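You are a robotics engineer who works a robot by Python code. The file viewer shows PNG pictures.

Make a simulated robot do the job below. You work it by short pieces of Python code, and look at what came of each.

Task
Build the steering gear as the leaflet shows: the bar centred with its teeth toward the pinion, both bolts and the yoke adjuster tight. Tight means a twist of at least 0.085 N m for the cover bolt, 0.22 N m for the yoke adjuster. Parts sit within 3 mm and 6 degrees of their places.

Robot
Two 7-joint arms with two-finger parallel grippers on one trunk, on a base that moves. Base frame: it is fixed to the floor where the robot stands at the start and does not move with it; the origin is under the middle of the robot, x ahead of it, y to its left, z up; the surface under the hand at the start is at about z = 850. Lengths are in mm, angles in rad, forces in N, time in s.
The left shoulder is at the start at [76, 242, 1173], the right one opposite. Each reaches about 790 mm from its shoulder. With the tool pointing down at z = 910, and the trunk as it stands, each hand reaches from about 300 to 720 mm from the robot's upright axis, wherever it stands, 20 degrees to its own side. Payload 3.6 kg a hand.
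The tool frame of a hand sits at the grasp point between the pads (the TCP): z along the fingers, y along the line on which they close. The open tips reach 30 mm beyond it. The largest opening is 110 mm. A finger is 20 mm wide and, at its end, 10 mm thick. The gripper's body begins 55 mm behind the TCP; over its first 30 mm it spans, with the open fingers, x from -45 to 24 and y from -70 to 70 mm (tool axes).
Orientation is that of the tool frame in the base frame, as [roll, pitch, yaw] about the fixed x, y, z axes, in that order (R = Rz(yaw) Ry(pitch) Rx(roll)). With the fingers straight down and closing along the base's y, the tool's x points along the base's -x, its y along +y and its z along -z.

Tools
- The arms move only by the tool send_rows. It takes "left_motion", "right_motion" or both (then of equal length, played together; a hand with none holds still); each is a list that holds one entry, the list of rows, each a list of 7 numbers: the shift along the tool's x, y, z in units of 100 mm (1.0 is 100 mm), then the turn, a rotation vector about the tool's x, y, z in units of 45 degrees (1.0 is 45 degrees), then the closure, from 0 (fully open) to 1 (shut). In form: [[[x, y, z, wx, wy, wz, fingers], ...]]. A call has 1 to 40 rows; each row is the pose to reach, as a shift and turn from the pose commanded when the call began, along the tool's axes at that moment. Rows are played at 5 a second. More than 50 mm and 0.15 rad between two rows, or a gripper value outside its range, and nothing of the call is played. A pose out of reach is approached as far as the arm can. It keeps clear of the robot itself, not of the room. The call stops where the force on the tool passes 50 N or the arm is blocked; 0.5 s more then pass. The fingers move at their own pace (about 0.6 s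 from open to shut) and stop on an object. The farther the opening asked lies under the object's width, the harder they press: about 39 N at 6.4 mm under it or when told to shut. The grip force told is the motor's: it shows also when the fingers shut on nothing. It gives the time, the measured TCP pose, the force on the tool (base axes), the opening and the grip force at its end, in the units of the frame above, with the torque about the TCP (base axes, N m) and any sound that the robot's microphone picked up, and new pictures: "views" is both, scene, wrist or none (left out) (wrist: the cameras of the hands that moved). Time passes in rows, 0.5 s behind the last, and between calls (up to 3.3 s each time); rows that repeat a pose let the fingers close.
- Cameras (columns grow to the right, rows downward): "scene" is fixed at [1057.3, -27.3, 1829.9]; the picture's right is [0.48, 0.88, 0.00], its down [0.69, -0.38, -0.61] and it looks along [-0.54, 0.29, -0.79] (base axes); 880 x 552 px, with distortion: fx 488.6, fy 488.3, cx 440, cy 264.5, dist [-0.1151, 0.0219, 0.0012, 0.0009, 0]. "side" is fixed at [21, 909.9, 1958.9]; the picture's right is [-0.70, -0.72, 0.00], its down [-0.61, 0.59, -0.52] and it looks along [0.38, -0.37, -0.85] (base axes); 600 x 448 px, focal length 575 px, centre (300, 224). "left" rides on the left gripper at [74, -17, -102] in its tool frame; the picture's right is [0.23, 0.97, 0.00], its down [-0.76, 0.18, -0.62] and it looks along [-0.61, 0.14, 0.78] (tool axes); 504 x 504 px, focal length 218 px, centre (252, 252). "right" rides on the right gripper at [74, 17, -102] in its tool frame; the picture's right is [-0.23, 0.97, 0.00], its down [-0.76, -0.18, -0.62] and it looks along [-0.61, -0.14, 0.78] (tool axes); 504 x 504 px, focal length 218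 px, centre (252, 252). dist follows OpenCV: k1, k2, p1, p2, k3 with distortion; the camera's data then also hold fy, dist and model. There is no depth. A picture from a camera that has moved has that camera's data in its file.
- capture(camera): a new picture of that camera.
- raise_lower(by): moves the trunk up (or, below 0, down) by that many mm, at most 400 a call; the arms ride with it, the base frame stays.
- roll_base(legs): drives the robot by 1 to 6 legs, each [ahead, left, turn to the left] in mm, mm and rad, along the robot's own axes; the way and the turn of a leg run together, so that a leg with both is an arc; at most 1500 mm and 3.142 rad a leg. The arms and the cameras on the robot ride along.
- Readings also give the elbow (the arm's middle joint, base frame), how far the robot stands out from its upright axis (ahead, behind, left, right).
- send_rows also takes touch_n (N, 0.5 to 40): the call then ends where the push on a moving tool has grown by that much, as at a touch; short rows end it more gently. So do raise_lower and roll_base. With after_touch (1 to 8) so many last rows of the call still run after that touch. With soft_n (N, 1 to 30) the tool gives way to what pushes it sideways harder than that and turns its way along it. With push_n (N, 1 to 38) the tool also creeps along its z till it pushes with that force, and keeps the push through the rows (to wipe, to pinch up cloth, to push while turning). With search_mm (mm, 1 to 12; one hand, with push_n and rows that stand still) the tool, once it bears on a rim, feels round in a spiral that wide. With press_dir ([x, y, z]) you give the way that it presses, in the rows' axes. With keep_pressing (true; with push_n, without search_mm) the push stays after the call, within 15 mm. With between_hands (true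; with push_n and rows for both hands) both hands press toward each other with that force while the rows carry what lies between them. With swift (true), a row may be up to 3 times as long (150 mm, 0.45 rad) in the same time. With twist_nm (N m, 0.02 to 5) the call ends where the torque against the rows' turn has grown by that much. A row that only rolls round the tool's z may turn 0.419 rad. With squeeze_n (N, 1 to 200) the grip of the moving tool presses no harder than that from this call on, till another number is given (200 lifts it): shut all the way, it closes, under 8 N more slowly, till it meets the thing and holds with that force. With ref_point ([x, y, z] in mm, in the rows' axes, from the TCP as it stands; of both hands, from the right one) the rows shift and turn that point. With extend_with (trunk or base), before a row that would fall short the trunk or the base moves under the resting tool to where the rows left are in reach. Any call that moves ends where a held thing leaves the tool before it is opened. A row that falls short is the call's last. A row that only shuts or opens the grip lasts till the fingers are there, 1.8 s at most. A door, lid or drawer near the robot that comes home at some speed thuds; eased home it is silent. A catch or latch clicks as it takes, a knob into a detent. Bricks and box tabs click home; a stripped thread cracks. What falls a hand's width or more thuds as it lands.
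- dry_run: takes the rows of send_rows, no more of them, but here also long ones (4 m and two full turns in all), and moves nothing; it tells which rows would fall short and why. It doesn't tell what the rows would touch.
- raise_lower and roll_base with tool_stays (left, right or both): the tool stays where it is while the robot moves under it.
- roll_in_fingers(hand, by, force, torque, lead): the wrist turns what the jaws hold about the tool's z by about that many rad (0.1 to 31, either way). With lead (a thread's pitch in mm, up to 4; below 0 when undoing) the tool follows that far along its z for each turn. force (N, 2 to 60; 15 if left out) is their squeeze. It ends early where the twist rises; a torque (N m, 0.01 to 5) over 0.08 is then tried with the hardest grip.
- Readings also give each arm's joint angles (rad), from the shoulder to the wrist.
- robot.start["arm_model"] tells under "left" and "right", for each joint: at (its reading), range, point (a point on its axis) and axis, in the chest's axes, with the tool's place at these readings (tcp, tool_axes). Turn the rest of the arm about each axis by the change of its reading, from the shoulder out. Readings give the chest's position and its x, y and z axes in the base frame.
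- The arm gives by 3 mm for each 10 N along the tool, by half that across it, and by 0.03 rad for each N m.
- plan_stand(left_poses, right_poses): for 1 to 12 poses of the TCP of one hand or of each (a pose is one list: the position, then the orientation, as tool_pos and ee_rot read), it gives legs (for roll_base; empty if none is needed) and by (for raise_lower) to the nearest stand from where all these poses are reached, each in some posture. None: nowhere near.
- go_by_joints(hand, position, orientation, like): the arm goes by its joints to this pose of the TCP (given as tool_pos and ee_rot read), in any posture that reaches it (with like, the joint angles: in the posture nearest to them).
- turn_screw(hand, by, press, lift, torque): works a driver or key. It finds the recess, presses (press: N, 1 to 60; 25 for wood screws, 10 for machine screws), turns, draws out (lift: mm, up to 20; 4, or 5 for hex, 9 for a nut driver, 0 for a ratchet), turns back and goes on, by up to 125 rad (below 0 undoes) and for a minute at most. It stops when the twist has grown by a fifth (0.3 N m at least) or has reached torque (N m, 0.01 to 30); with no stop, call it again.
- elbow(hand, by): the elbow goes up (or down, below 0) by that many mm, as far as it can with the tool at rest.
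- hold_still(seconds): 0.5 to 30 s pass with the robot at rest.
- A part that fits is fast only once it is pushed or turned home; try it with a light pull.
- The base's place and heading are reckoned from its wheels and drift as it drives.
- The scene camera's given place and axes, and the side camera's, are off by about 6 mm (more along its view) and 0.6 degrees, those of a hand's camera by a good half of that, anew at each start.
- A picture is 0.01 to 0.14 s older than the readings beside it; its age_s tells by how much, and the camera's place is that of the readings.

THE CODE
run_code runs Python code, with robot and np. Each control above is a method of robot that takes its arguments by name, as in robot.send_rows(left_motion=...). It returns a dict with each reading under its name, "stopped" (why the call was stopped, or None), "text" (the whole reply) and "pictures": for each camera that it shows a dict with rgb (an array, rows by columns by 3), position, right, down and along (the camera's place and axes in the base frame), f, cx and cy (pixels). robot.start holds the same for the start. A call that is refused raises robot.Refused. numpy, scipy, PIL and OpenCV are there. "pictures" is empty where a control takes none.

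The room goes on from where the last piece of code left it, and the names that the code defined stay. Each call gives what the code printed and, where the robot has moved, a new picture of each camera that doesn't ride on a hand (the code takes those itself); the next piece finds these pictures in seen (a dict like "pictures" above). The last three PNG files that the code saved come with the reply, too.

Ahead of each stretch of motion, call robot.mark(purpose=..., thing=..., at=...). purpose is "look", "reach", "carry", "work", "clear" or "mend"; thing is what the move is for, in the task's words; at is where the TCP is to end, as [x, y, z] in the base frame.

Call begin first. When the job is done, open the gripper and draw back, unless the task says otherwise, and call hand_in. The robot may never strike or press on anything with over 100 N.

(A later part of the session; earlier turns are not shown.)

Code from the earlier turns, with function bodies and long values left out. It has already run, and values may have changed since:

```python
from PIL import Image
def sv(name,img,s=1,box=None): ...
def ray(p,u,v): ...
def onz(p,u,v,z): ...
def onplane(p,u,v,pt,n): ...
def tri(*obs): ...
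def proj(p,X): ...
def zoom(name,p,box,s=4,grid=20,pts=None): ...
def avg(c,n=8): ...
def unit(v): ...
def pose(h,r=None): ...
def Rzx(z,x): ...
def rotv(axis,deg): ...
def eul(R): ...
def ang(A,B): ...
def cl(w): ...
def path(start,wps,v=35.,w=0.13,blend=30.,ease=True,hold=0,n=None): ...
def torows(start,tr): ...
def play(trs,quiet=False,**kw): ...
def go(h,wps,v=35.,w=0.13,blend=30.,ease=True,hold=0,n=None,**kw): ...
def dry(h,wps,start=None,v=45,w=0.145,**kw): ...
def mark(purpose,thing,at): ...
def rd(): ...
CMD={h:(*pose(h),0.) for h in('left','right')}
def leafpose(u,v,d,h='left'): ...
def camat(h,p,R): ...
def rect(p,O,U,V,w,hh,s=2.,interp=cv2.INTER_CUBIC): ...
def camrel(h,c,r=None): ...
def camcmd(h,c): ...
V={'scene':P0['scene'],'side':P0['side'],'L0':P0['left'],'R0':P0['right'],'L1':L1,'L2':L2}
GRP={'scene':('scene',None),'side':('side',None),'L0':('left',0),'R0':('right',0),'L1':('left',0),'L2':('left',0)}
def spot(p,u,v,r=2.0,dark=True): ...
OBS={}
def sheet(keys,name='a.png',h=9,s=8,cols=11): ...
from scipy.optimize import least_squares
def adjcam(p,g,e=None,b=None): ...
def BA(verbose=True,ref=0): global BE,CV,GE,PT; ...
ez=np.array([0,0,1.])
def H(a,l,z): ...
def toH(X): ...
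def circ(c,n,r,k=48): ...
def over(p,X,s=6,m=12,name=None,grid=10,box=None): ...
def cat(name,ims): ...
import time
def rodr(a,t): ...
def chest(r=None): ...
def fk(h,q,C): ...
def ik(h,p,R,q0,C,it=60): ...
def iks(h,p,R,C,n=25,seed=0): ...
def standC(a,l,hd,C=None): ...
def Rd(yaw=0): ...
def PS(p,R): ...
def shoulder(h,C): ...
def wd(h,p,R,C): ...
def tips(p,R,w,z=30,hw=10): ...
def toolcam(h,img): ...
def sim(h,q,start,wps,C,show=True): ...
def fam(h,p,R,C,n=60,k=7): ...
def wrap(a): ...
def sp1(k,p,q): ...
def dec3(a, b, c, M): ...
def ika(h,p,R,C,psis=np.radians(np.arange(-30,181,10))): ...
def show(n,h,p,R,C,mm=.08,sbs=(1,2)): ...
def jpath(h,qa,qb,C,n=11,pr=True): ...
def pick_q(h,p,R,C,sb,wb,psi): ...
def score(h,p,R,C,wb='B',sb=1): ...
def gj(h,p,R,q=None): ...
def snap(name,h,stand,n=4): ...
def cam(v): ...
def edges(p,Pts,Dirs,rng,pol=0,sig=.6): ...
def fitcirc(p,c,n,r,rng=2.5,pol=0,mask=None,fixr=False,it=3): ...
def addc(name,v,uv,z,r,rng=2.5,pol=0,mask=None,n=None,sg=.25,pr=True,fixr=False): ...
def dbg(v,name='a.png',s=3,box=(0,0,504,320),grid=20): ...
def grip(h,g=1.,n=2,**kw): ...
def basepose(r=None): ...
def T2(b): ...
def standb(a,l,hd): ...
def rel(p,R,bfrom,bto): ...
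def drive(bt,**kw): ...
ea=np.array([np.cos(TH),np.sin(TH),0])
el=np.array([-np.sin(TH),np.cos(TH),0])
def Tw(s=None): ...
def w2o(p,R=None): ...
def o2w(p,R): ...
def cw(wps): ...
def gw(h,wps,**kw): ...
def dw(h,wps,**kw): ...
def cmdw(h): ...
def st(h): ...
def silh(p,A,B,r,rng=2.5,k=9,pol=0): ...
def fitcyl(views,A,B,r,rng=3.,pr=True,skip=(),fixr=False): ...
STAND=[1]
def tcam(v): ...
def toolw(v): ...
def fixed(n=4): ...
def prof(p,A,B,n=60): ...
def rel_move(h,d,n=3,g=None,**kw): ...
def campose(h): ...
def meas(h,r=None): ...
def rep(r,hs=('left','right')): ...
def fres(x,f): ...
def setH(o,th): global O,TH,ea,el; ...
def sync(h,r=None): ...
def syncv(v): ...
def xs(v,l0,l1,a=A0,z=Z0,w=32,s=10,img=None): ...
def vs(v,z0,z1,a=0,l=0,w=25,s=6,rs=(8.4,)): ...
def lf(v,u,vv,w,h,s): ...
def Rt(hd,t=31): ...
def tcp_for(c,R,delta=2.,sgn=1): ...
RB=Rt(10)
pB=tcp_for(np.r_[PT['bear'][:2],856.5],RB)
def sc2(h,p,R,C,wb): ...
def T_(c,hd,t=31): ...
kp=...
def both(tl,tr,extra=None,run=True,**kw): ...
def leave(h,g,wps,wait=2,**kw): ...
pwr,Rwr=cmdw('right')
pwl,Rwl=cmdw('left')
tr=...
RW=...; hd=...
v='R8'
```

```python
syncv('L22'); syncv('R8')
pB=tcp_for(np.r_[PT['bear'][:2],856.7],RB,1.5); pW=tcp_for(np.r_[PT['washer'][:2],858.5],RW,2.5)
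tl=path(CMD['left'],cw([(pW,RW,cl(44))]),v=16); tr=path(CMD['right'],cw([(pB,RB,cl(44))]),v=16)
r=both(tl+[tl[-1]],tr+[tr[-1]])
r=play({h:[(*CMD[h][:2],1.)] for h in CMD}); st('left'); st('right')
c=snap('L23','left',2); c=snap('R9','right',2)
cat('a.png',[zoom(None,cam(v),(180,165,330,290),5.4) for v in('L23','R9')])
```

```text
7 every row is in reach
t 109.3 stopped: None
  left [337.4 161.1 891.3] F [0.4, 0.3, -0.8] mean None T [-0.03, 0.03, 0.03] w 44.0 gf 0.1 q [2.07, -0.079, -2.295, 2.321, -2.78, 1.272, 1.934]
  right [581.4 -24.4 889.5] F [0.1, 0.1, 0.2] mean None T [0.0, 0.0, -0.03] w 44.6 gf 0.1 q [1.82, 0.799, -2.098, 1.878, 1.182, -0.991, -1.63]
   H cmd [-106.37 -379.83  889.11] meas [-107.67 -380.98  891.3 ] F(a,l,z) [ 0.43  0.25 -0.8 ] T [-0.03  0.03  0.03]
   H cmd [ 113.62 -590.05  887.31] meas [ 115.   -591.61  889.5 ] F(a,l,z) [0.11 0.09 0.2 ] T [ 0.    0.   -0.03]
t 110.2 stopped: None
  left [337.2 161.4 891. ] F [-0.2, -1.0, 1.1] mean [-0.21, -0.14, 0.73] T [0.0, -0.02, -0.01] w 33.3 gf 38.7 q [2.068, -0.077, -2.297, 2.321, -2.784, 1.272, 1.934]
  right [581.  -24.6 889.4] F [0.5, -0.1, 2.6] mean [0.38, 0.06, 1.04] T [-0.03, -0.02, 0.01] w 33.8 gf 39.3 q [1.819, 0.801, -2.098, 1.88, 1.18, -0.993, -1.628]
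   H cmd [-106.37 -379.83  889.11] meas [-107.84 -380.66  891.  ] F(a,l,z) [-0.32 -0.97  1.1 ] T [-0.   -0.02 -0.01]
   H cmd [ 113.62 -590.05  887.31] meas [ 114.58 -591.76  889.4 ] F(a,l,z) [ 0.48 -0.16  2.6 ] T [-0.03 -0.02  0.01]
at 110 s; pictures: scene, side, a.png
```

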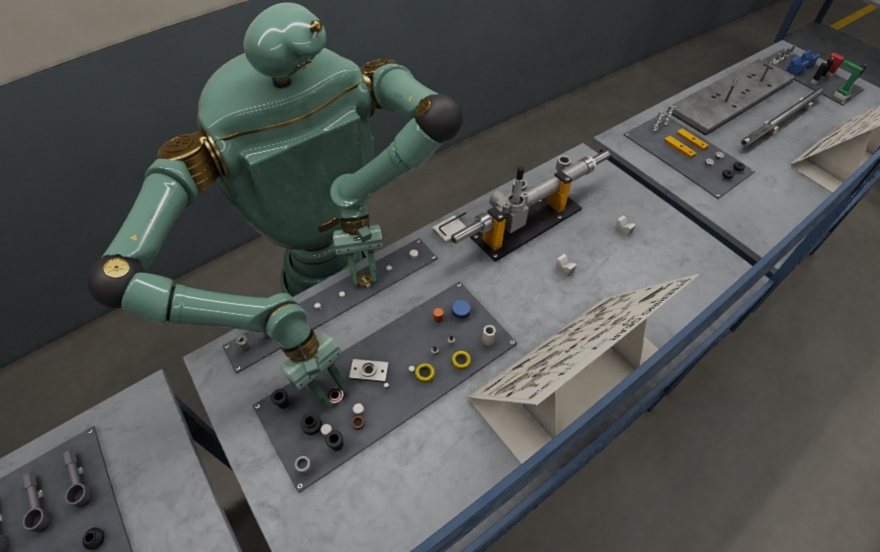

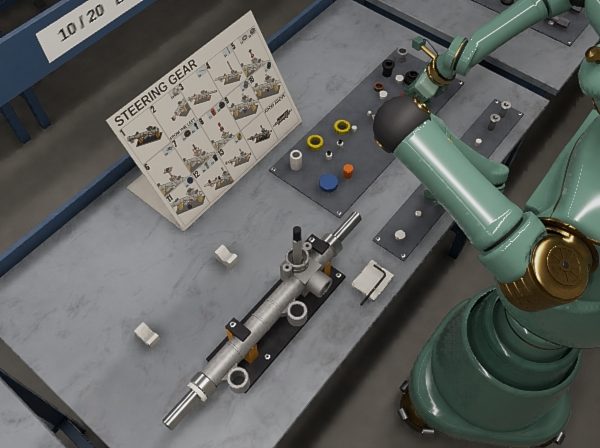

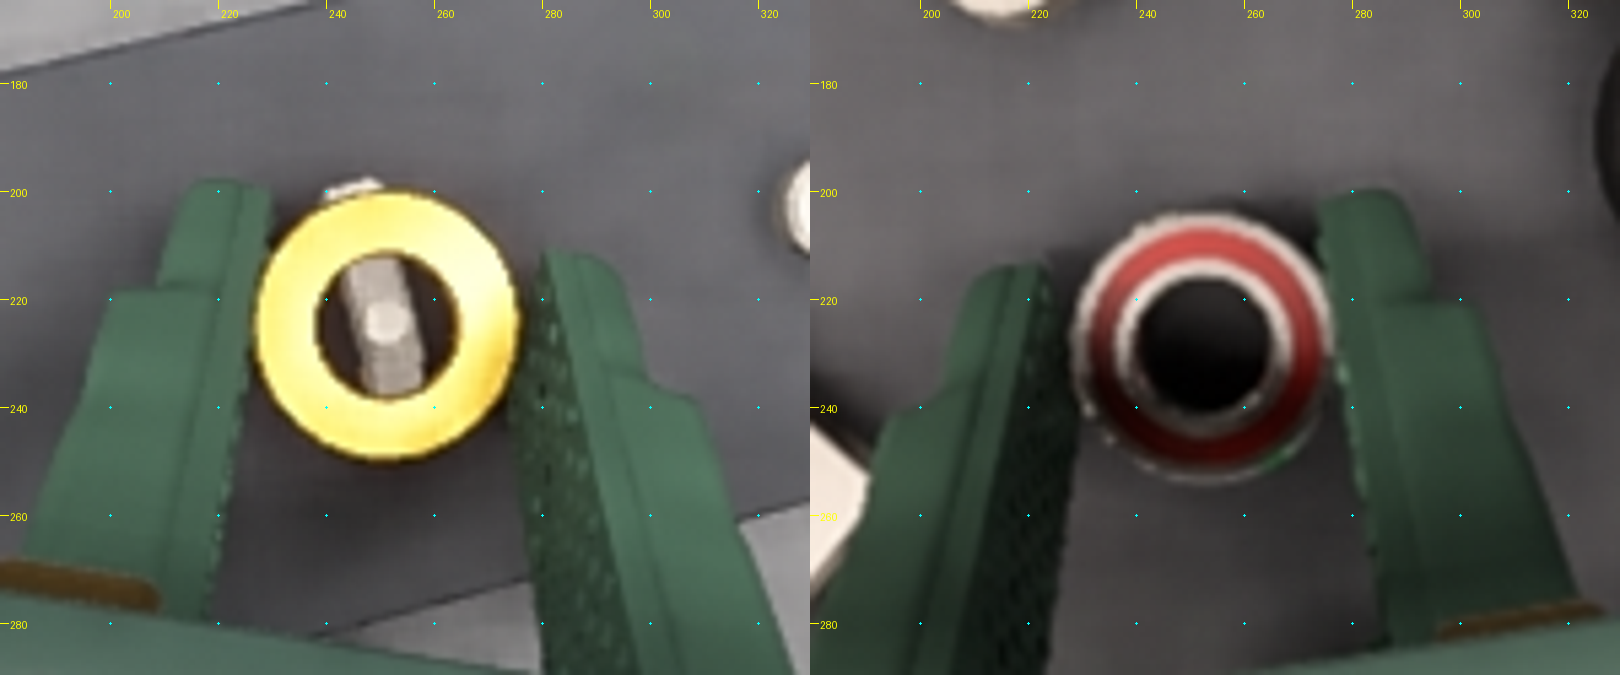

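```python
def inhand(v,uv,n_t,z_guess,r,pol,rng=1.2,mask=None):
    """centre (tool frame) of a circle of known radius r with normal n_t"""
    tc=tcam(v); c=onplane(tc,*uv,z_guess,n_t); c,rr,s=fitcirc(tc,c,n_t,r,rng,pol,mask); c2=tc['position']+(c-tc['position'])*r/rr
    print(v,'in hand',c,'r %.2f s %.2f'%(rr,s),'by size',c2); return c
UP=np.array([np.sin(np.radians(31)),0,-np.cos(np.radians(31))])
pw,Rw=toolw('R9'); gB=inhand('R9',(252.5,228.5),UP,Rw.T@(PT['bear']-pw),9.05,1)
pw,Rw=toolw('L23'); gW=inhand('L23',(251.3,225),UP,Rw.T@(PT['washer']-pw),9.25,1,mask=lambda d:abs(d[1])>.5)
S2=standb(-465,-240,20); bnow=basepose()
# stand in odometry terms
p_,R_=w2o(np.r_[S2[:2],0],rotv(ez,np.degrees(S2[2]))); S2o=np.array([p_[0],p_[1],np.arctan2(R_[1,0],R_[0,0])])
RB2=Rt(45); RW2=Rt(-55)
pr_,Rr_=rel(*w2o(tcp_for(H(0,0,1125),RB2),RB2),S2o,bnow); pl_,Rl_=rel(*w2o(tcp_for(H(-20,190,1125),RW2),RW2),S2o,bnow)
tl=path(CMD['left'],[(CMD['left'][0]+ez*60,None),(pl_,Rl_)],v=[20,36],blend=30)
tr=path(CMD['right'],[(CMD['right'][0]+ez*60,None),(pr_,Rr_)],n=len(tl),v=[20,36],blend=30)
mark('carry','bearing and washer',tcp_for(H(0,0,1125),RB2))
r=both(tl,tr)
if r and not r['stopped'] and min(r['left_width'],r['right_width'])>31:
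    r=drive(S2o); STAND[0]=3; BE[3]=BE[2].copy()
    c=snap('L24','left',3); c=snap('R10','right',3)
    zoom('a.png',cam('L24'),(0,0,504,320),3); zoom('b.png',cam('R10'),(0,0,504,320),3)
```

```text
R9 in hand [-4.47 -0.27 24.95] r 8.85 s 0.22 by size [-6.29 -0.7  27.86]
L23 in hand [-4.25  0.16 26.7 ] r 9.46 s 0.10 by size [-2.52 -0.24 23.82]
17 every row is in reach
t 114.0 stopped: None
  left [ 536.4  449.2 1155. ] F [0.3, 0.1, 0.5] mean None T [0.0, -0.01, -0.01] w 33.3 gf 38.7 q [2.33, 0.838, -2.058, 1.386, -1.206, 1.511, -1.339]
  right [ 507.4  248.8 1157. ] F [-1.0, -0.1, -0.3] mean None T [-0.05, 0.04, -0.01] w 33.8 gf 38.8 q [2.297, 0.15, -1.772, 1.613, 2.044, -1.368, -1.688]
   H cmd [ 119.31 -114.23 1155.61] meas [ 121.11 -115.91 1155.  ] F(a,l,z) [0.31 0.06 0.5 ] T [-0.   -0.01 -0.01]
   H cmd [  68.96 -313.02 1155.61] meas [  70.76 -312.04 1157.  ] F(a,l,z) [-1.    0.02 -0.3 ] T [-0.04  0.05 -0.01]
left cmd-meas [-6.22 -0.17  1.41] 0.0072
right cmd-meas [-6.98 -0.03 -0.49] 0.0044
t 116.0 stopped: None
  left [ 356.5  748.4 1154.2] F [-0.6, 0.9, -0.3] mean None T [0.02, -0.03, 0.0] w 33.3 gf 39.1 q [2.33, 0.838, -2.058, 1.388, -1.206, 1.51, -1.337]
  right [ 398.1  547.3 1156.1] F [-0.6, 0.2, 0.3] mean None T [0.02, 0.04, 0.03] w 33.8 gf 38.8 q [2.297, 0.147, -1.772, 1.607, 2.054, -1.375, -1.693]
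base [-39.2  265.4    0.46] H [-474.64 -229.38    0.  ] 19.291467016991703
at 116 s; pictures: scene, side, a.png, b.png
```

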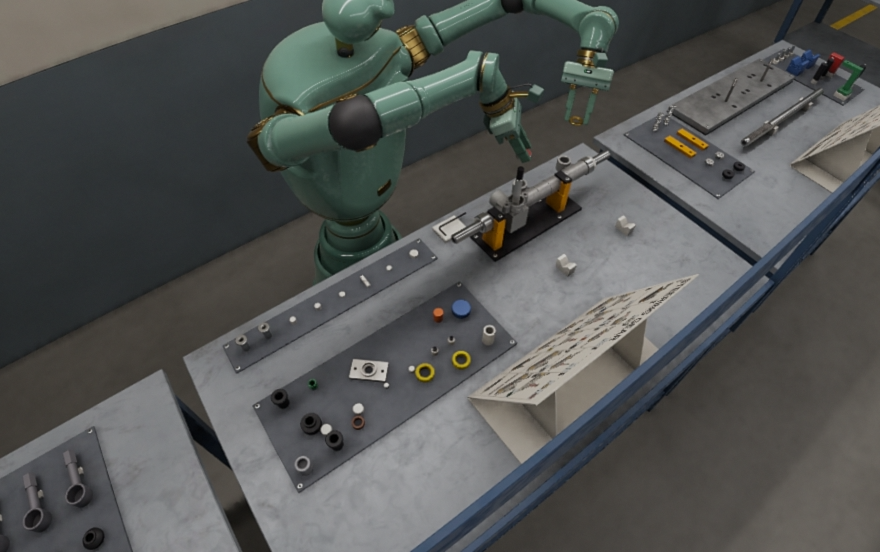

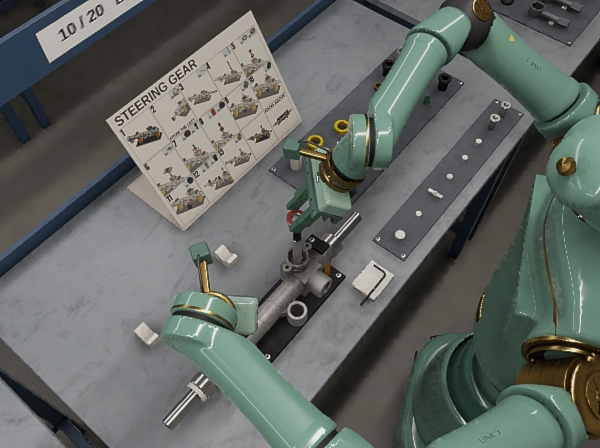

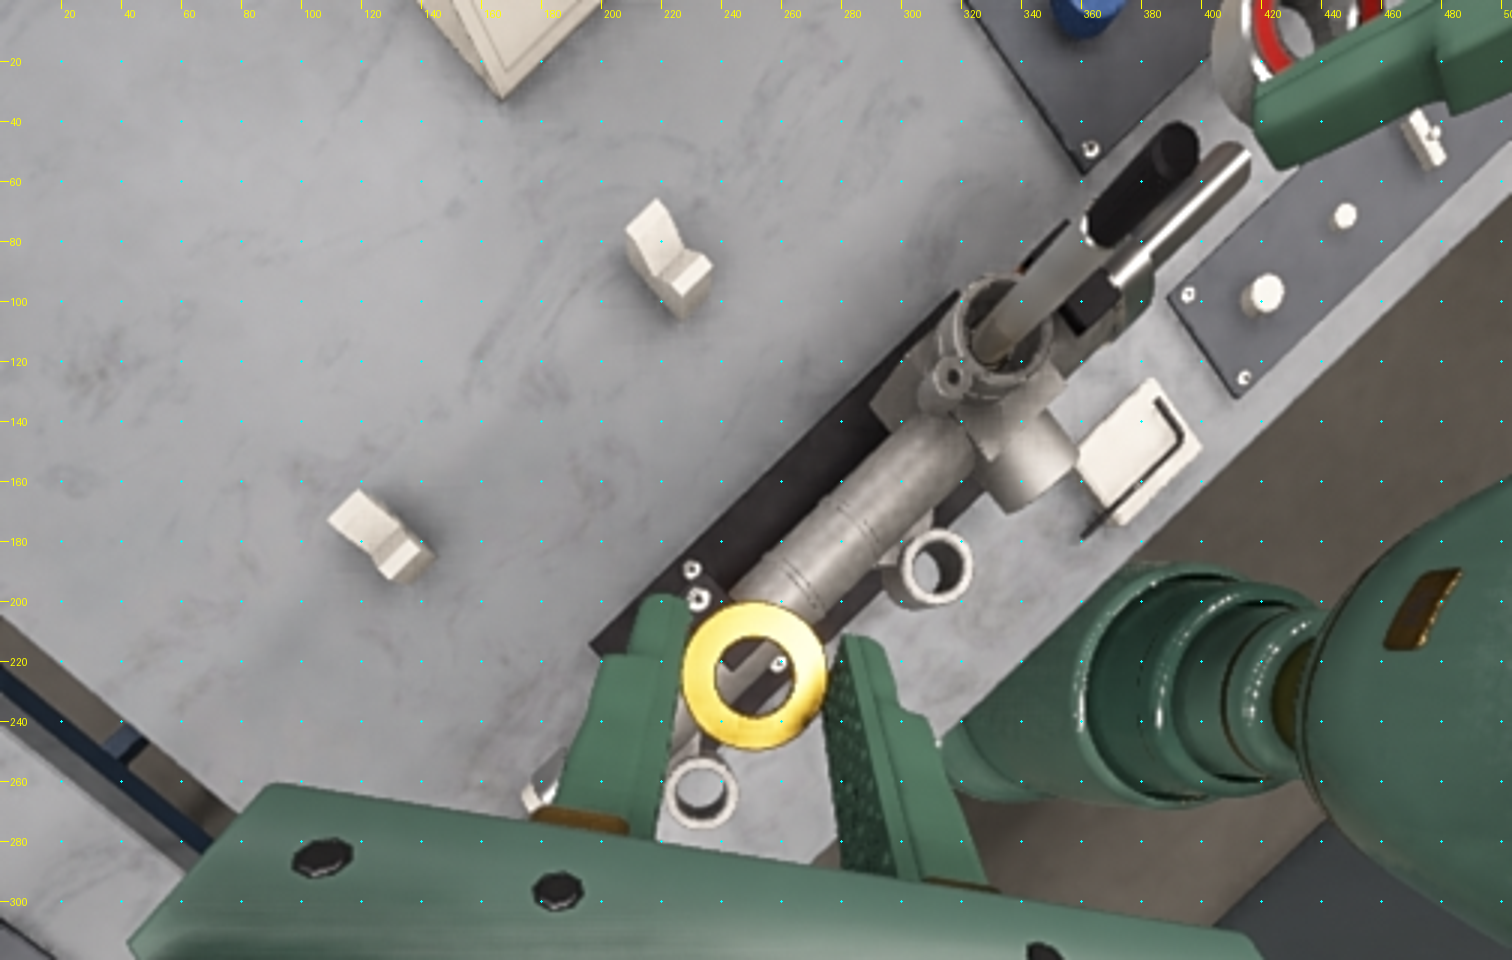

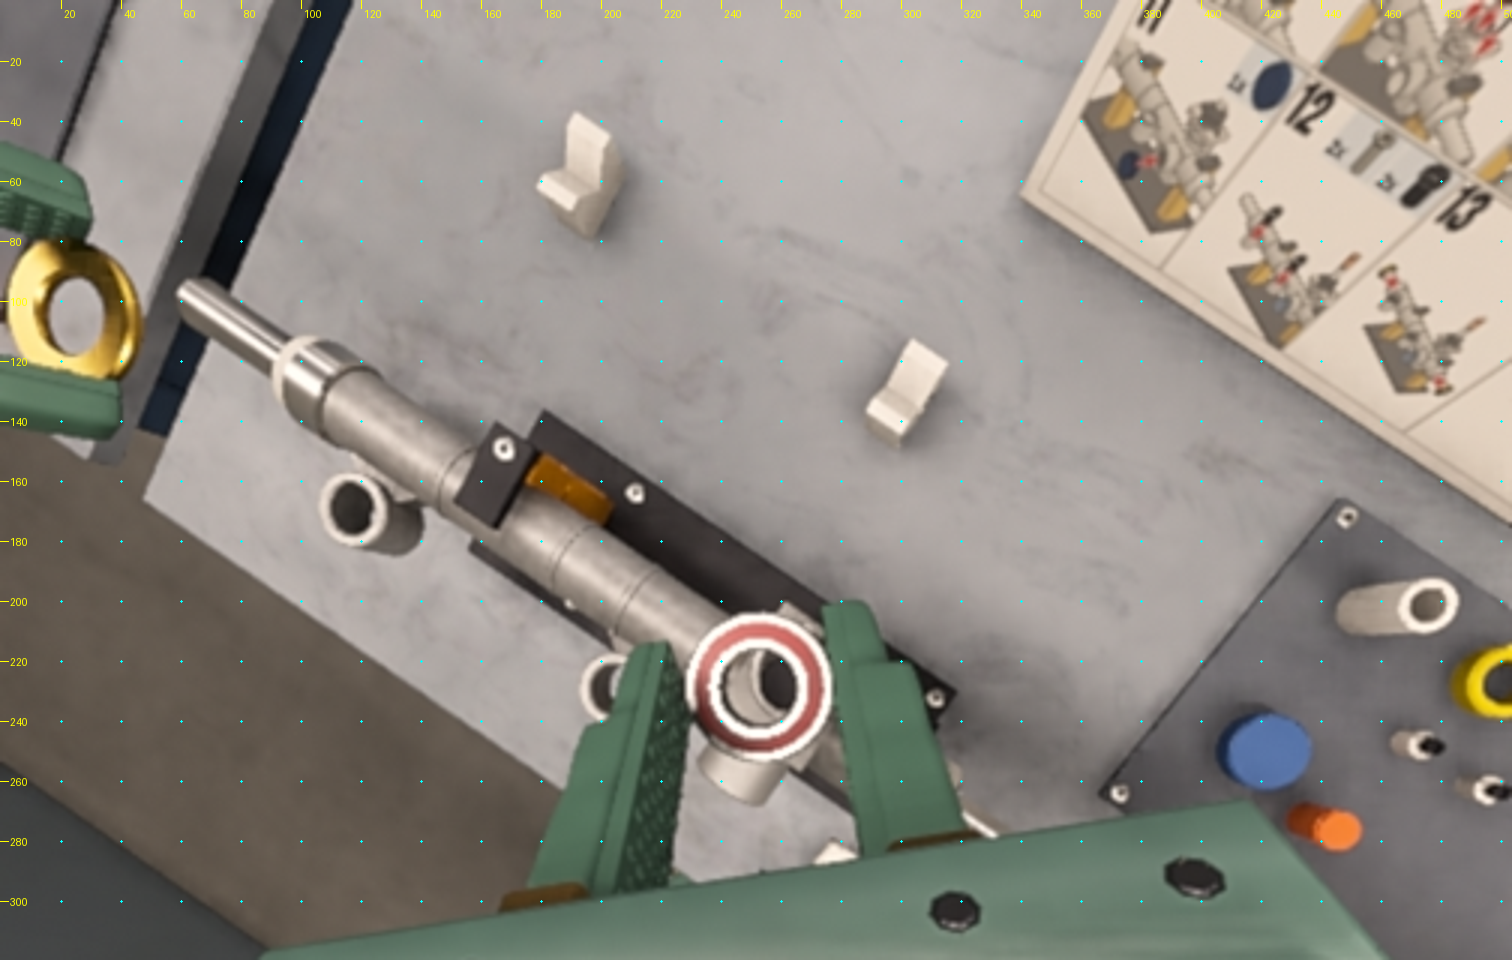

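```python
LM={'fA':(5,-1),'fB':(5,-1),'fC':(5,-1),'fD':(5,-1),'clR':(5,-1),'clL':(5,-1),'hR':(3.3,1),'hL':(3.3,1),'ear1':(18.6,-1),'ear2':(18.6,-1),'sA':(4.4,-1),'sB':(4.4,-1),'sC':(4.4,-1),'tA':(4.4,-1),'tB':(4.4,-1),'tC':(4.4,-1),'tD':(4.4,-1),
'p1':(11,-1),'p2':(7,-1),'p3':(7,-1),'p4':(7,-1),'p5':(7,-1),'pg1':(5.05,-1),'pg2':(6.6,-1),'pg3':(10.9,-1),'pg4':(10.9,-1),'orange':(11,-1),'blue':(20,-1),'y1':(20,-1),'y2':(20,-1)}
def lm(v,d,rng=1.6):
    for n,uv in d.items(): addc(n,v,uv,PT[n][2] if uv is not None else PT[n],LM[n][0],rng,LM[n][1],sg=.3,pr=False)
lm('L24',dict(sA=(363,49),tA=(395.7,97.5),tB=(414.3,125.3),p1=(422,96.7),p2=(448,71),hL=(317.3,125),ear1=(312,188),ear2=(233.3,263.7),fB=(230,189),clL=(232.3,199),fC=(259.3,220.7)))
lm('R10',dict(clL=(167.7,149),fB=(211.3,163.7),ear2=(117.3,169.7),fD=(311.7,232.3),sA=(373,263.7),sB=(448.7,171.7),orange=(446.3,276)))
t0=time.time(); BA(); print(time.time()-t0); setH((PT['hR']+PT['hL']+PT['pb'])/3,6.95)
fixed(6)
print(toH(toolw('R10')[0]),toH(toolw('L24')[0]))
X=circ(H(0,0,1090.4),ez,7.3)
cat('a.png',[over(cam(v),X,14,8) for v in('R10','L24','sd','sc')])
```

```text
{'scene': array([3.88, 4.97, 4.76, 0.29, 0.33, 0.59]), 'side': array([-2.58,  1.  ,  5.67,  0.03, -0.01, -0.22]), 'left': array([-0.78,  0.83, -1.36, -0.1 ,  0.02,  0.21]), 'right': array([ 1.02, -0.76, -0.92, -0.3 , -0.11,  0.09])} {1: array([ 5.2 , -4.27,  0.56]), 2: array([ 2.76, -2.3 ,  0.79]), 3: array([ 2.73, -3.42,  0.86])} finger [ 9.34 29.71  0.69] 0.2594276142507614
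L0 rms 0.35 []
L12 rms 0.06 []
L14 rms 0.22 []
L15 rms 0.23 []
L17 rms 0.20 []
L18 rms 0.15 []
L19 rms 0.10 []
L20 rms 0.13 []
L21 rms 0.17 []
L22 rms 0.17 []
L24 rms 0.12 []
L3 rms 0.28 []
L4 rms 0.31 []
L6 rms 0.11 []
L7 rms 0.76 [('clL', 1.1), ('ear1', 1.1)]
R0 rms 0.39 [('dust', 1.3)]
R1 rms 0.19 []
R10 rms 0.18 []
R2 rms 0.16 []
R3 rms 0.35 []
R4 rms 0.49 []
R6 rms 0.77 []
R8 rms 0.12 []
scene rms 0.38 []
side rms 0.34 []
16.193755865097046
[  -6.8    -3.99 1155.87] [ -26.2   199.52 1154.43]
at 116 s; pictures: a.png
```

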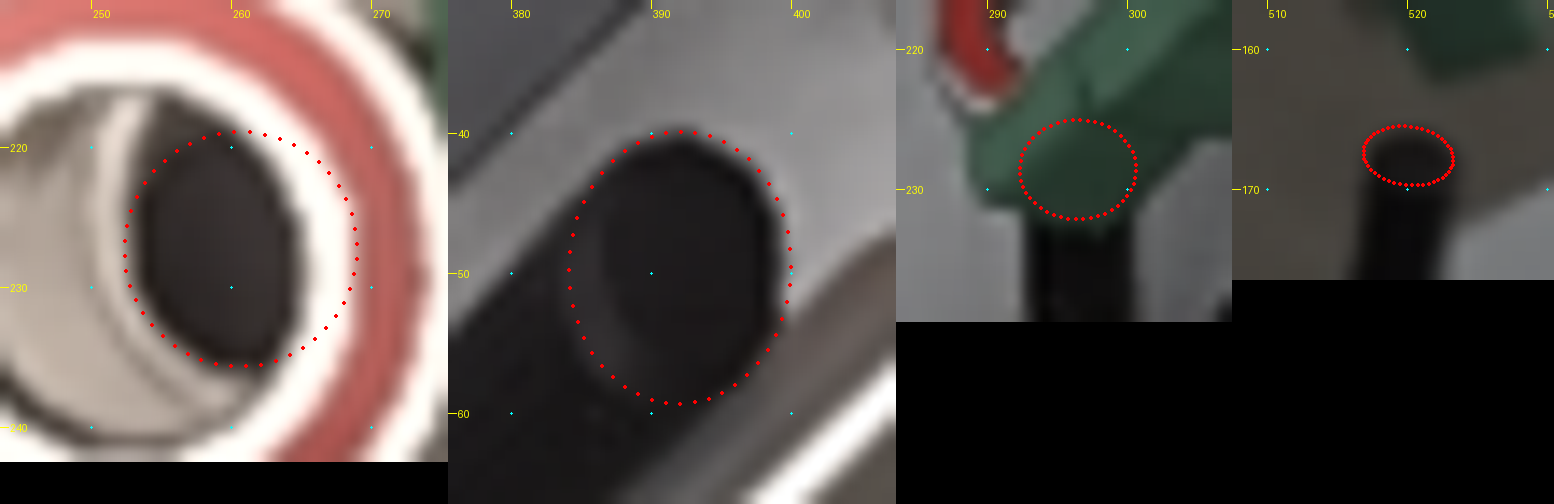

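```python
def reg(v,pr=True):
    ks=[k for k in OBS if k[1]==v and k[0] in PT]; g=GE[GRP[v][0]]; b=BE.get(GRP[v][1])
    X=np.array([PT[k[0]] for k in ks]); uv=np.array([OBS[k][:2] for k in ks]); sg=np.array([(list(OBS[k])+[.4])[2] for k in ks])[:,None]
    f=lambda e: np.r_[((np.atleast_2d(proj(adjcam(V[v],g,e,b),X))-uv)/sg).ravel(),e/[.9,.9,.9,.13,.13,.13]]
    s=least_squares(f,np.zeros(6),loss='soft_l1',f_scale=2.); CV[v]=adjcam(V[v],g,s.x,b)
    if pr: print(v,'reg',s.x,{k[0]:round(float(a),1) for k,a in zip(ks,np.linalg.norm(np.atleast_2d(proj(CV[v],X))-uv,axis=1))},'tool',toH(toolw(v)[0]))
def visible(v,n,m=6):
    u,w=proj(cam(v),PT[n]); return m<u<504-m and m<w<255+(u-88)*.13*(1 if GRP[v][0]=='left' else -1)+(0 if GRP[v][0]=='left' else 45)
def look(v,h,names,rng=2.2):
    snap(v,h,STAND[0]); CV.pop(v,None)
    for k in [k for k in OBS if k[1]==v]: OBS.pop(k)
    ns=[n for n in names if visible(v,n)]
    if ns: lm(v,{n:None for n in ns},rng); reg(v)
    return cam(v)
syncv('R10'); syncv('L24')
def at(c,R,g): return np.array(c,float)-R@g
r=gw('right',[(at(H(0,0,1104.5),RB2,gB),RB2)],v=14)
look('R11','right',['clL','fB','ear2','fD','sA','sB'])
gB=inhand('R11',(252.5,228.5),UP,gB,9.05,1); pw,Rw=toolw('R11'); print('bearing',toH(pw+Rw@gB))
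print('pin',toH(fitcirc(cam('R11'),H(0,0,1090),ez,7.3,1.0,1)[0]))
X=np.vstack([circ(H(0,0,1090.4),ez,7.3),circ(pw+Rw@gB,ez,9.05)])
cat('a.png',[over(cam('R11'),X,14,12),zoom(None,cam('R11'),(222,200,282,260),12,0)])
```

```text
t 117.1 stopped: None
  right [ 397.9  545.4 1129.2] F [-0.3, 0.9, -0.3] mean None T [-0.03, -0.02, -0.01] w 33.8 gf 39.1 q [2.253, 0.155, -1.798, 1.655, 1.974, -1.335, -1.655]
   H cmd [  -6.18   -6.57 1128.18] meas [  -6.7    -6.59 1129.2 ] F(a,l,z) [-0.19  0.93 -0.3 ] T [-0.03 -0.02 -0.01]
R11 reg [-0.01  0.2   0.06  0.02 -0.03  0.16] {'clL': 0.2, 'fB': 0.2, 'ear2': 0.1, 'fD': 0.1, 'sB': 0.2} tool [  -6.45   -6.16 1128.05]
R11 in hand [-4.81 -0.38 24.74] r 9.05 s 0.09 by size [-4.77 -0.37 24.67]
bearing [  -0.7     0.2  1104.34]
pin [  -0.06   -0.36 1090.  ]
at 117 s; pictures: scene, side, a.png
```

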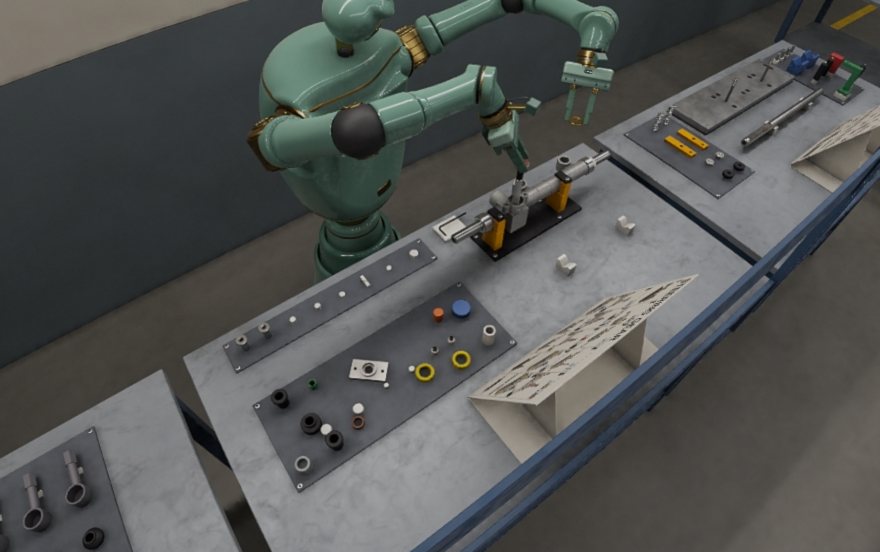

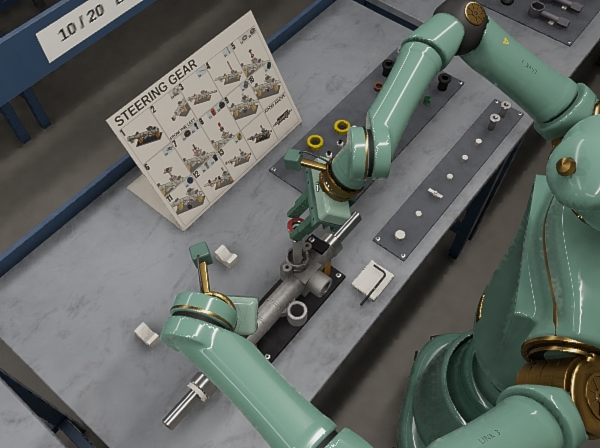

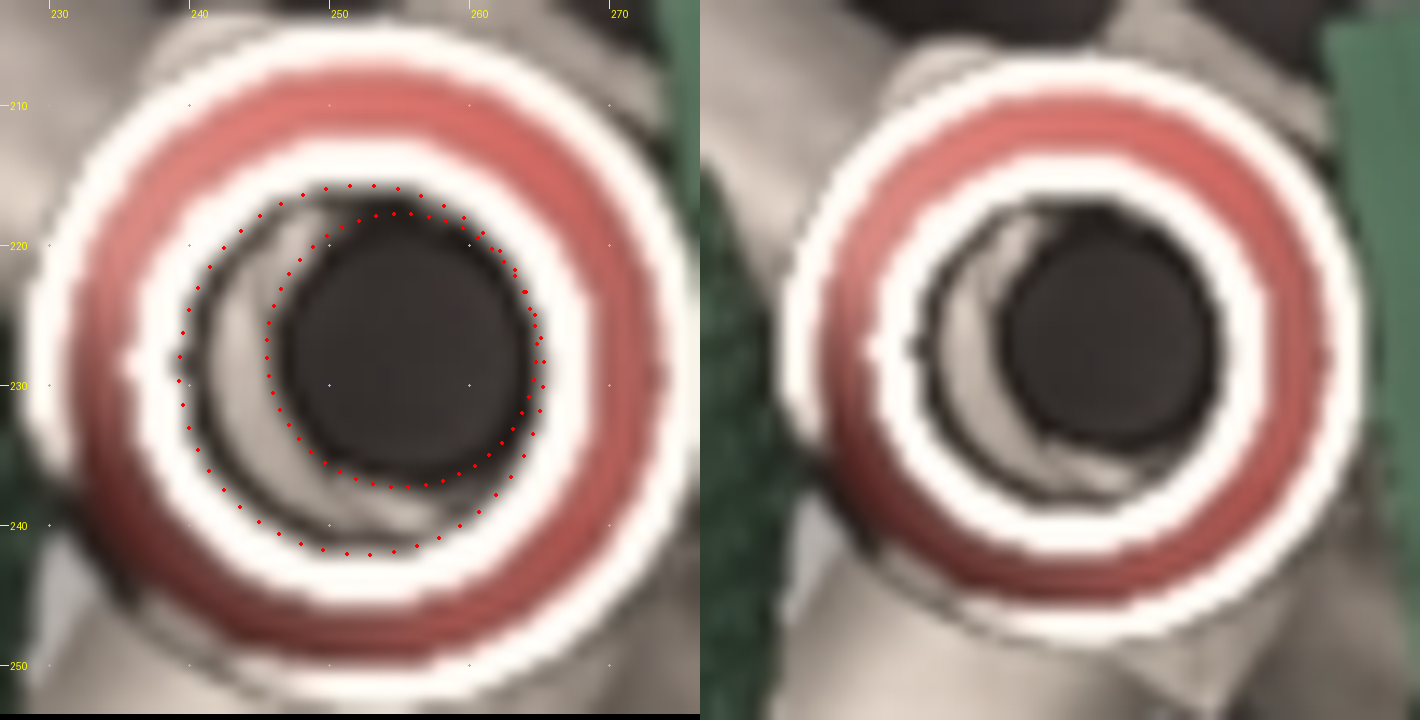

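```python
syncv('R11'); mark('work','bearing',at(H(0,0,998),RB2,gB))
r=gw('right',[(at(H(0,-.2,1100),RB2,gB),RB2),(at(H(0,-.1,998),RB2,gB),RB2)],v=[4,6],blend=0,ease=False,touch_n=6)
look('R12','right',['clL','fB','ear2'])
pw,Rw=toolw('R12'); print('bearing',toH(pw+Rw@gB))
zoom('a.png',cam('R12'),(180,165,330,300),6)
```

```text
t 121.9 stopped: None
  right [ 399.2  546.7 1023.2] F [0.4, 0.4, 2.2] mean None T [0.06, -0.01, 0.02] w 33.8 gf 38.5 q [2.091, 0.131, -1.927, 1.738, 1.66, -1.194, -1.503]
   H cmd [  -5.82   -6.47 1021.68] meas [  -5.27   -5.44 1023.2 ] F(a,l,z) [0.45 0.35 2.2 ] T [ 0.06 -0.02  0.02]
R12 reg [-0.18 -1.01  1.06  0.13  0.12 -0.07] {'clL': 0.5, 'fB': 0.3, 'ear2': 0.8} tool [  -6.43   -6.88 1024.49]
bearing [  -0.5    -0.44 1000.86]
at 122 s; pictures: scene, side, a.png
```

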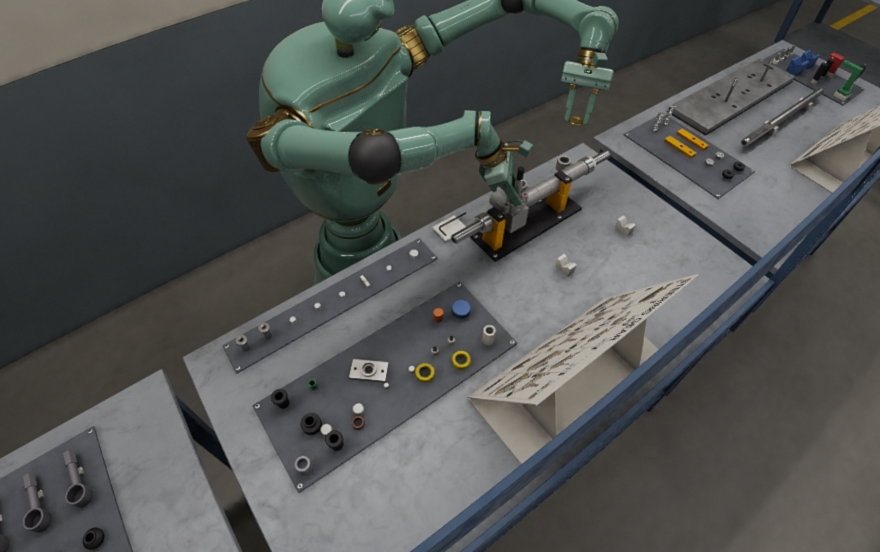

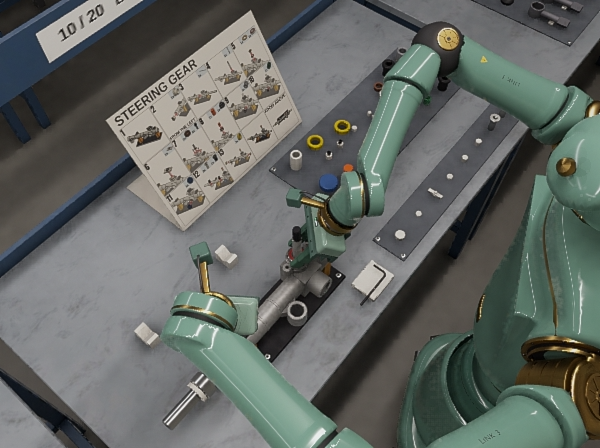

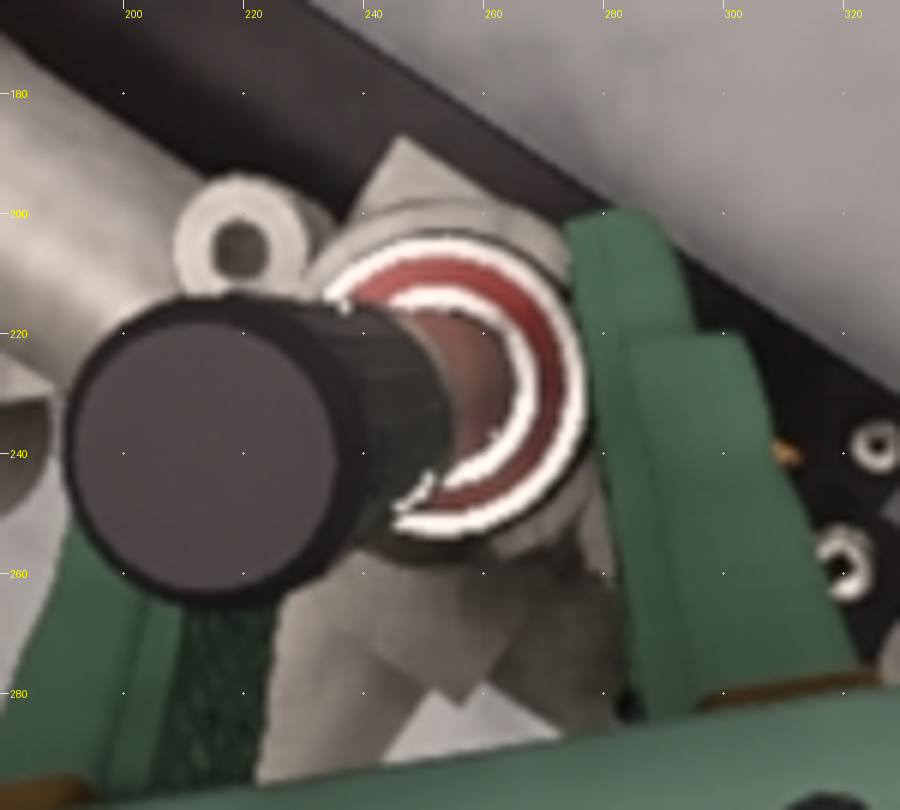

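```python
mark('clear','bearing',cmdw('right')[0])
p,R,g=CMD['right']; r=play({'right':[(p+ez*1.5,R,cl(48))]}); st('right')
look('R13','right',['clR','fD','hL'])
for z in(986,990,995,1000):
    c,r_,s=fitcirc(cam('R13'),H(0,0,z),ez,15,1.5,0,mask=lambda d:d@Rt(45)[:,1]<-.1); print(z,toH(c),r_,s)
cat('a.png',[zoom(None,cam('R12'),(215,185,295,270),9),zoom(None,cam('R13'),(215,185,295,270),9)])
```

```text
t 122.8 stopped: None
  right [ 399.9  546.4 1023.9] F [0.2, 0.2, -0.3] mean None T [-0.01, 0.0, 0.01] w 47.6 gf 0.1 q [2.093, 0.133, -1.925, 1.738, 1.662, -1.194, -1.504]
   H cmd [  -5.82   -6.47 1023.18] meas [  -4.61   -5.81 1023.9 ] F(a,l,z) [ 0.22  0.17 -0.3 ] T [-0.01  0.    0.01]
R13 reg [ 0.07 -0.15 -0.54 -0.04 -0.18 -0.16] {'clR': 2.5, 'fD': 0.7, 'hL': 0.5} tool [  -5.89   -6.28 1022.53]
986 [ -0.71   0.18 986.  ] 14.75358570022576 0.20678562879776055
990 [ -0.17   1.42 990.  ] 15.312369626163454 0.11903829007989747
995 [ -0.1   -0.22 995.  ] 16.101278532118858 0.12324836054216771
1000 [   0.37   -0.58 1000.  ] 15.575579078909248 0.11885745325200364
at 123 s; pictures: scene, side, a.png
```

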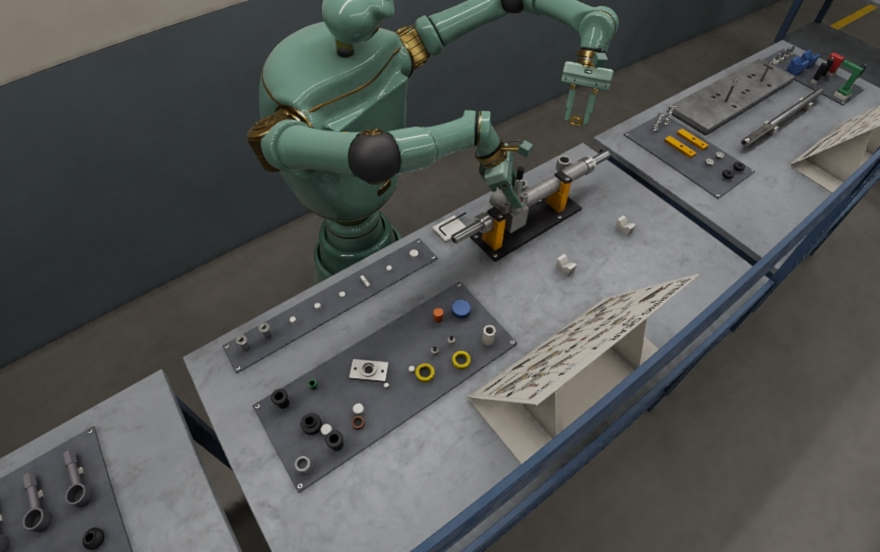

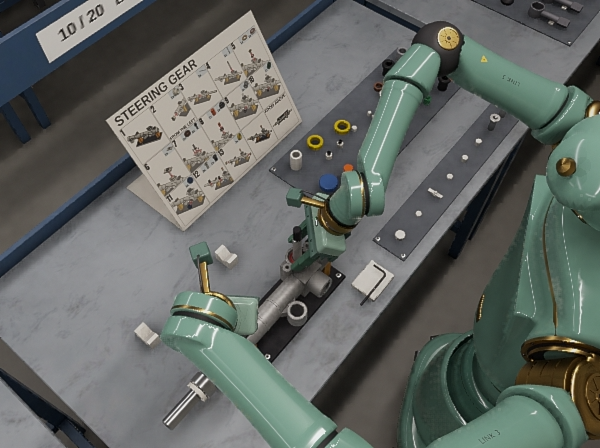

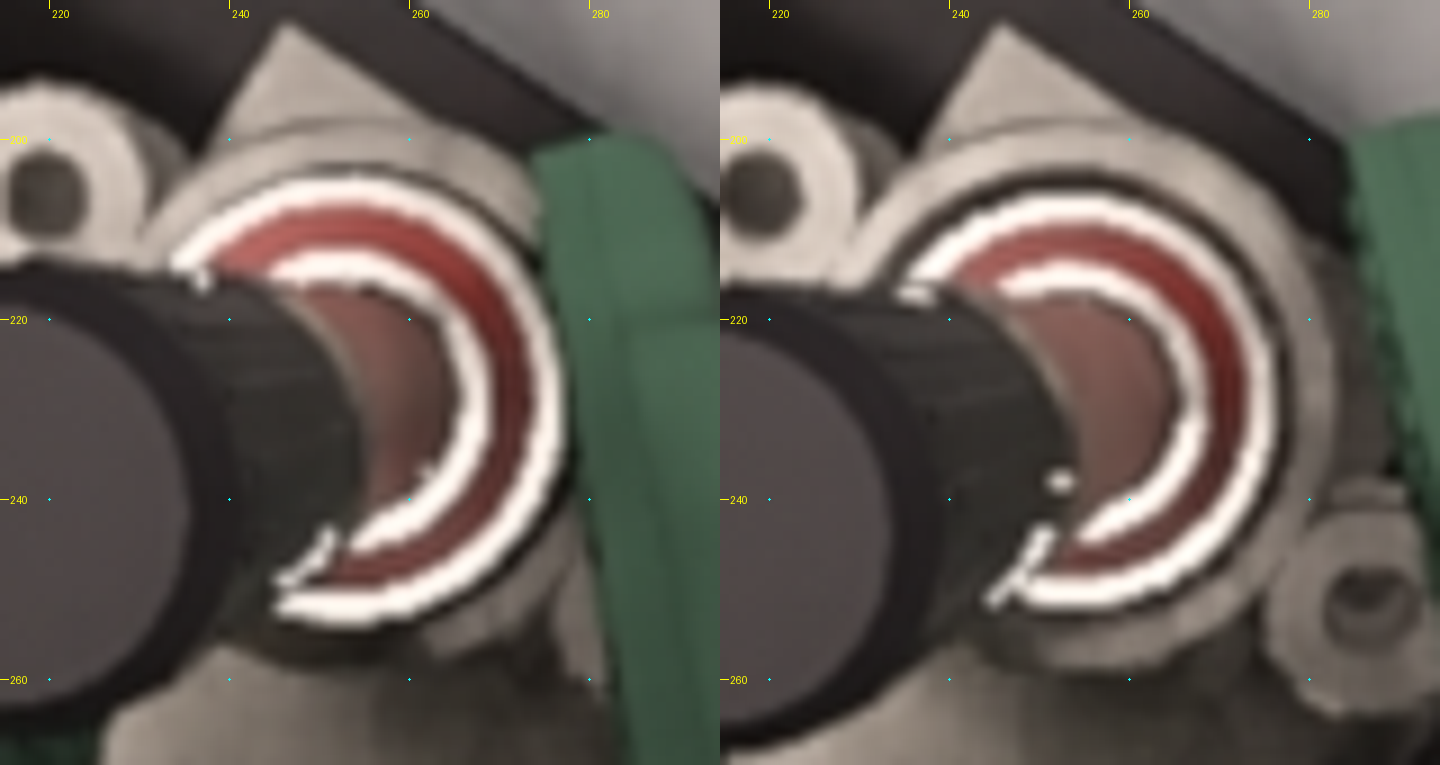

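```python
u=unit(PT['cv2']-PT['cv1']); cc=(PT['cv1']+PT['cv2'])/2; hdc=np.degrees(np.arctan2(u@el,u@ea)); print(hdc,toH(cc),np.linalg.norm(PT['cv2']-PT['cv1']))
n_=np.cross(ez,u)
cat('a.png',[Image.fromarray(rect(cam(v),cc-u*55-n_*40,u,n_,110,80,6.5)) for v in('L3','R3')])
for hd,hp in((hdc,90),(hdc-90,0)):
    show('pick %.0f'%hd,'right',*w2o(tcp_for(np.r_[cc[:2],857],Rt(hd)),Rt(hd)),chest(),sbs=(1,))
    show('place %.0f'%hp,'right',*w2o(tcp_for(H(0,0,993),Rt(hp)),Rt(hp)),chest(),sbs=(1,))
```

```text
48.343058780547594 [ 113.53 -500.65  862.44] 60.07051782068339
pick 48 
    1A psi 0 .. 100 (8) best 80 [-0.16  1.23  0.19  1.88 -2.1   1.2  -0.63] [-224. -711. 1069.]
place 90 
    1A psi 10 .. 150 (12) best 80 [ 1.62  0.3  -1.39  1.63 -2.11  1.4  -0.3 ] [  -9. -392. 1146.]
    1B psi 10 .. 120 (12) best 40 [ 1.19  0.08 -0.8   1.63  1.68 -2.06 -2.54] [ -55. -342. 1029.]
pick -42 
    1A psi -30 .. 110 (11) best 0 [ 0.41  0.09  0.32  2.03  1.87  2.38 -0.33] [-207. -430.  880.]
    1B psi -30 .. 110 (15) best 80 [ 0.72  1.18 -0.79  2.03  1.36 -2.06 -0.67] [-139. -665. 1066.]
place 0 
    1A psi 60 .. 150 (7) best 110 [ 1.98 -0.1  -1.8   1.47 -2.4   1.86  1.35] [ -55. -276. 1241.]
    1B psi 60 .. 150 (10) best 80 [ 1.64 -0.08 -1.43  1.47  1.82 -2.37 -0.47] [ -47. -277. 1149.]
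at 123 s; pictures: a.png
```

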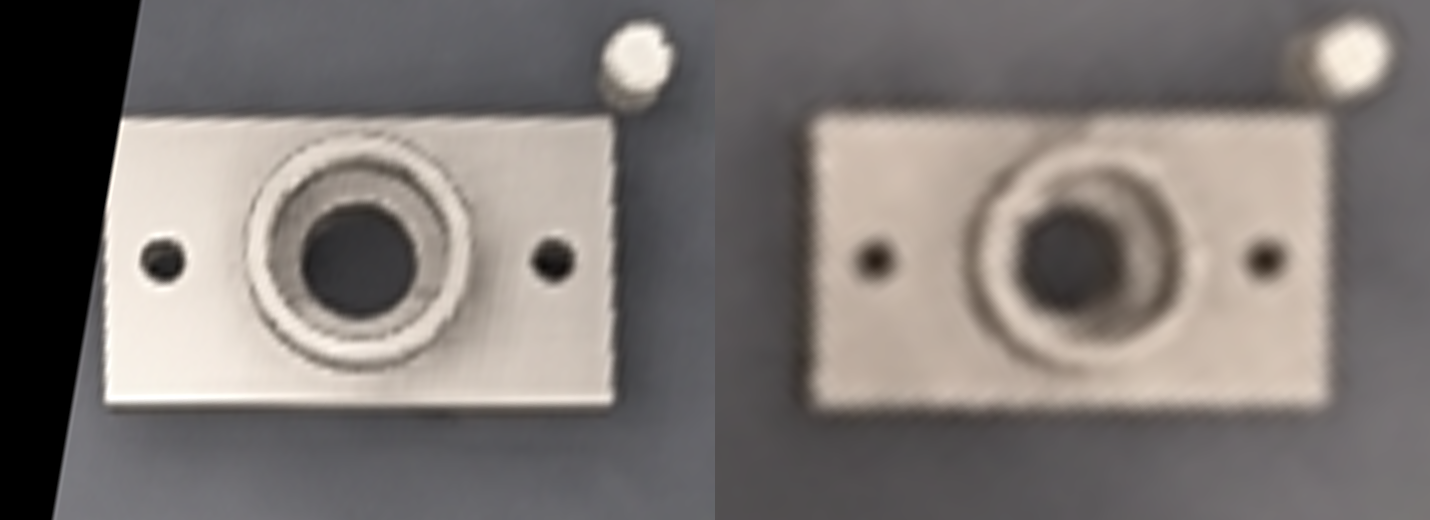

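```python
RC=Rt(hdc-90); pC=tcp_for(np.r_[cc[:2],856.3],RC,2.5)
pwr,Rwr=cmdw('right')
tr=path(CMD['right'],cw([(pwr-Rwr[:,2]*45-unit(np.r_[Rwr[:2,2],0])*25,Rwr),(H(0,-200,1060),Rt(10)),(pC+ez*50,RC,cl(96))]),v=40,blend=40)
tl=[CMD['left']]*6+path(CMD['left'],cw([(at(H(0,25,1118),RW2,gW),RW2),(at(H(0,0,1099),RW2,gW),RW2)]),v=[26,14],blend=20)
mark('carry','washer',at(H(0,0,998),RW2,gW))
r=both(tl,tr,[None,(*w2o(pC,RC),.2)])
look('L25','left',['sA','tA','tB','p1','p2','ear1','fD'])
gW=inhand('L25',(251.3,225),UP,gW,9.25,1,mask=lambda d:abs(d[1])>.3); pw,Rw=toolw('L25'); print('washer',toH(pw+Rw@gW))
print('pin',toH(fitcirc(cam('L25'),H(0,0,1090),ez,7.3,1.0,1)[0]))
X=np.vstack([circ(H(0,0,1090.4),ez,7.3),circ(pw+Rw@gW,ez,9.25)])
look('R14','right',['pg1','pg2','pg3','pg4','y2'])
cat('a.png',[over(cam('L25'),X,12,14),zoom(None,cam('R14'),(130,120,380,300),3.6)])
```

```text
17 every row is in reach
t 127.0 stopped: None
  left [ 397.2  560.5 1125.6] F [0.2, 0.1, 0.9] mean None T [-0.03, 0.03, -0.02] w 33.3 gf 39.2 q [2.302, 0.585, -1.981, 1.702, -1.203, 1.103, -0.702]
  right [559.1  68.9 939.3] F [-0.5, 0.6, -0.5] mean None T [-0.03, 0.03, -0.04] w 95.5 gf 0.1 q [2.033, 1.276, -2.164, 2.105, 1.529, -1.777, -0.579]
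   H cmd [  -5.67    8.37 1124.08] meas [  -5.8    8.5 1125.6] F(a,l,z) [0.21 0.08 0.9 ] T [-0.03  0.03 -0.02]
   H cmd [ 106.2  -494.13  936.91] meas [ 103.03 -497.51  939.3 ] F(a,l,z) [-0.42  0.66 -0.5 ] T [-0.03  0.03 -0.04]
L25 reg [-0.14  0.06 -0.16 -0.    0.01  0.02] {'sA': 0.2, 'tA': 0.3, 'tB': 0.1, 'p1': 0.0, 'p2': 0.3, 'fD': 0.1} tool [  -6.69    8.7  1124.59]
L25 in hand [-4.43  0.27 26.59] r 9.63 s 0.07 by size [-1.37 -0.44 21.52]
washer [  -1.23    0.36 1099.54]
pin [   0.27   -0.11 1090.  ]
R14 reg [ 0.96  0.72  0.75  0.08 -0.1   0.18] {'pg1': 0.3, 'pg2': 2.2, 'pg3': 0.4, 'pg4': 0.2, 'y2': 0.4} tool [ 102.87 -495.52  938.07]
at 127 s; pictures: scene, side, a.png
```

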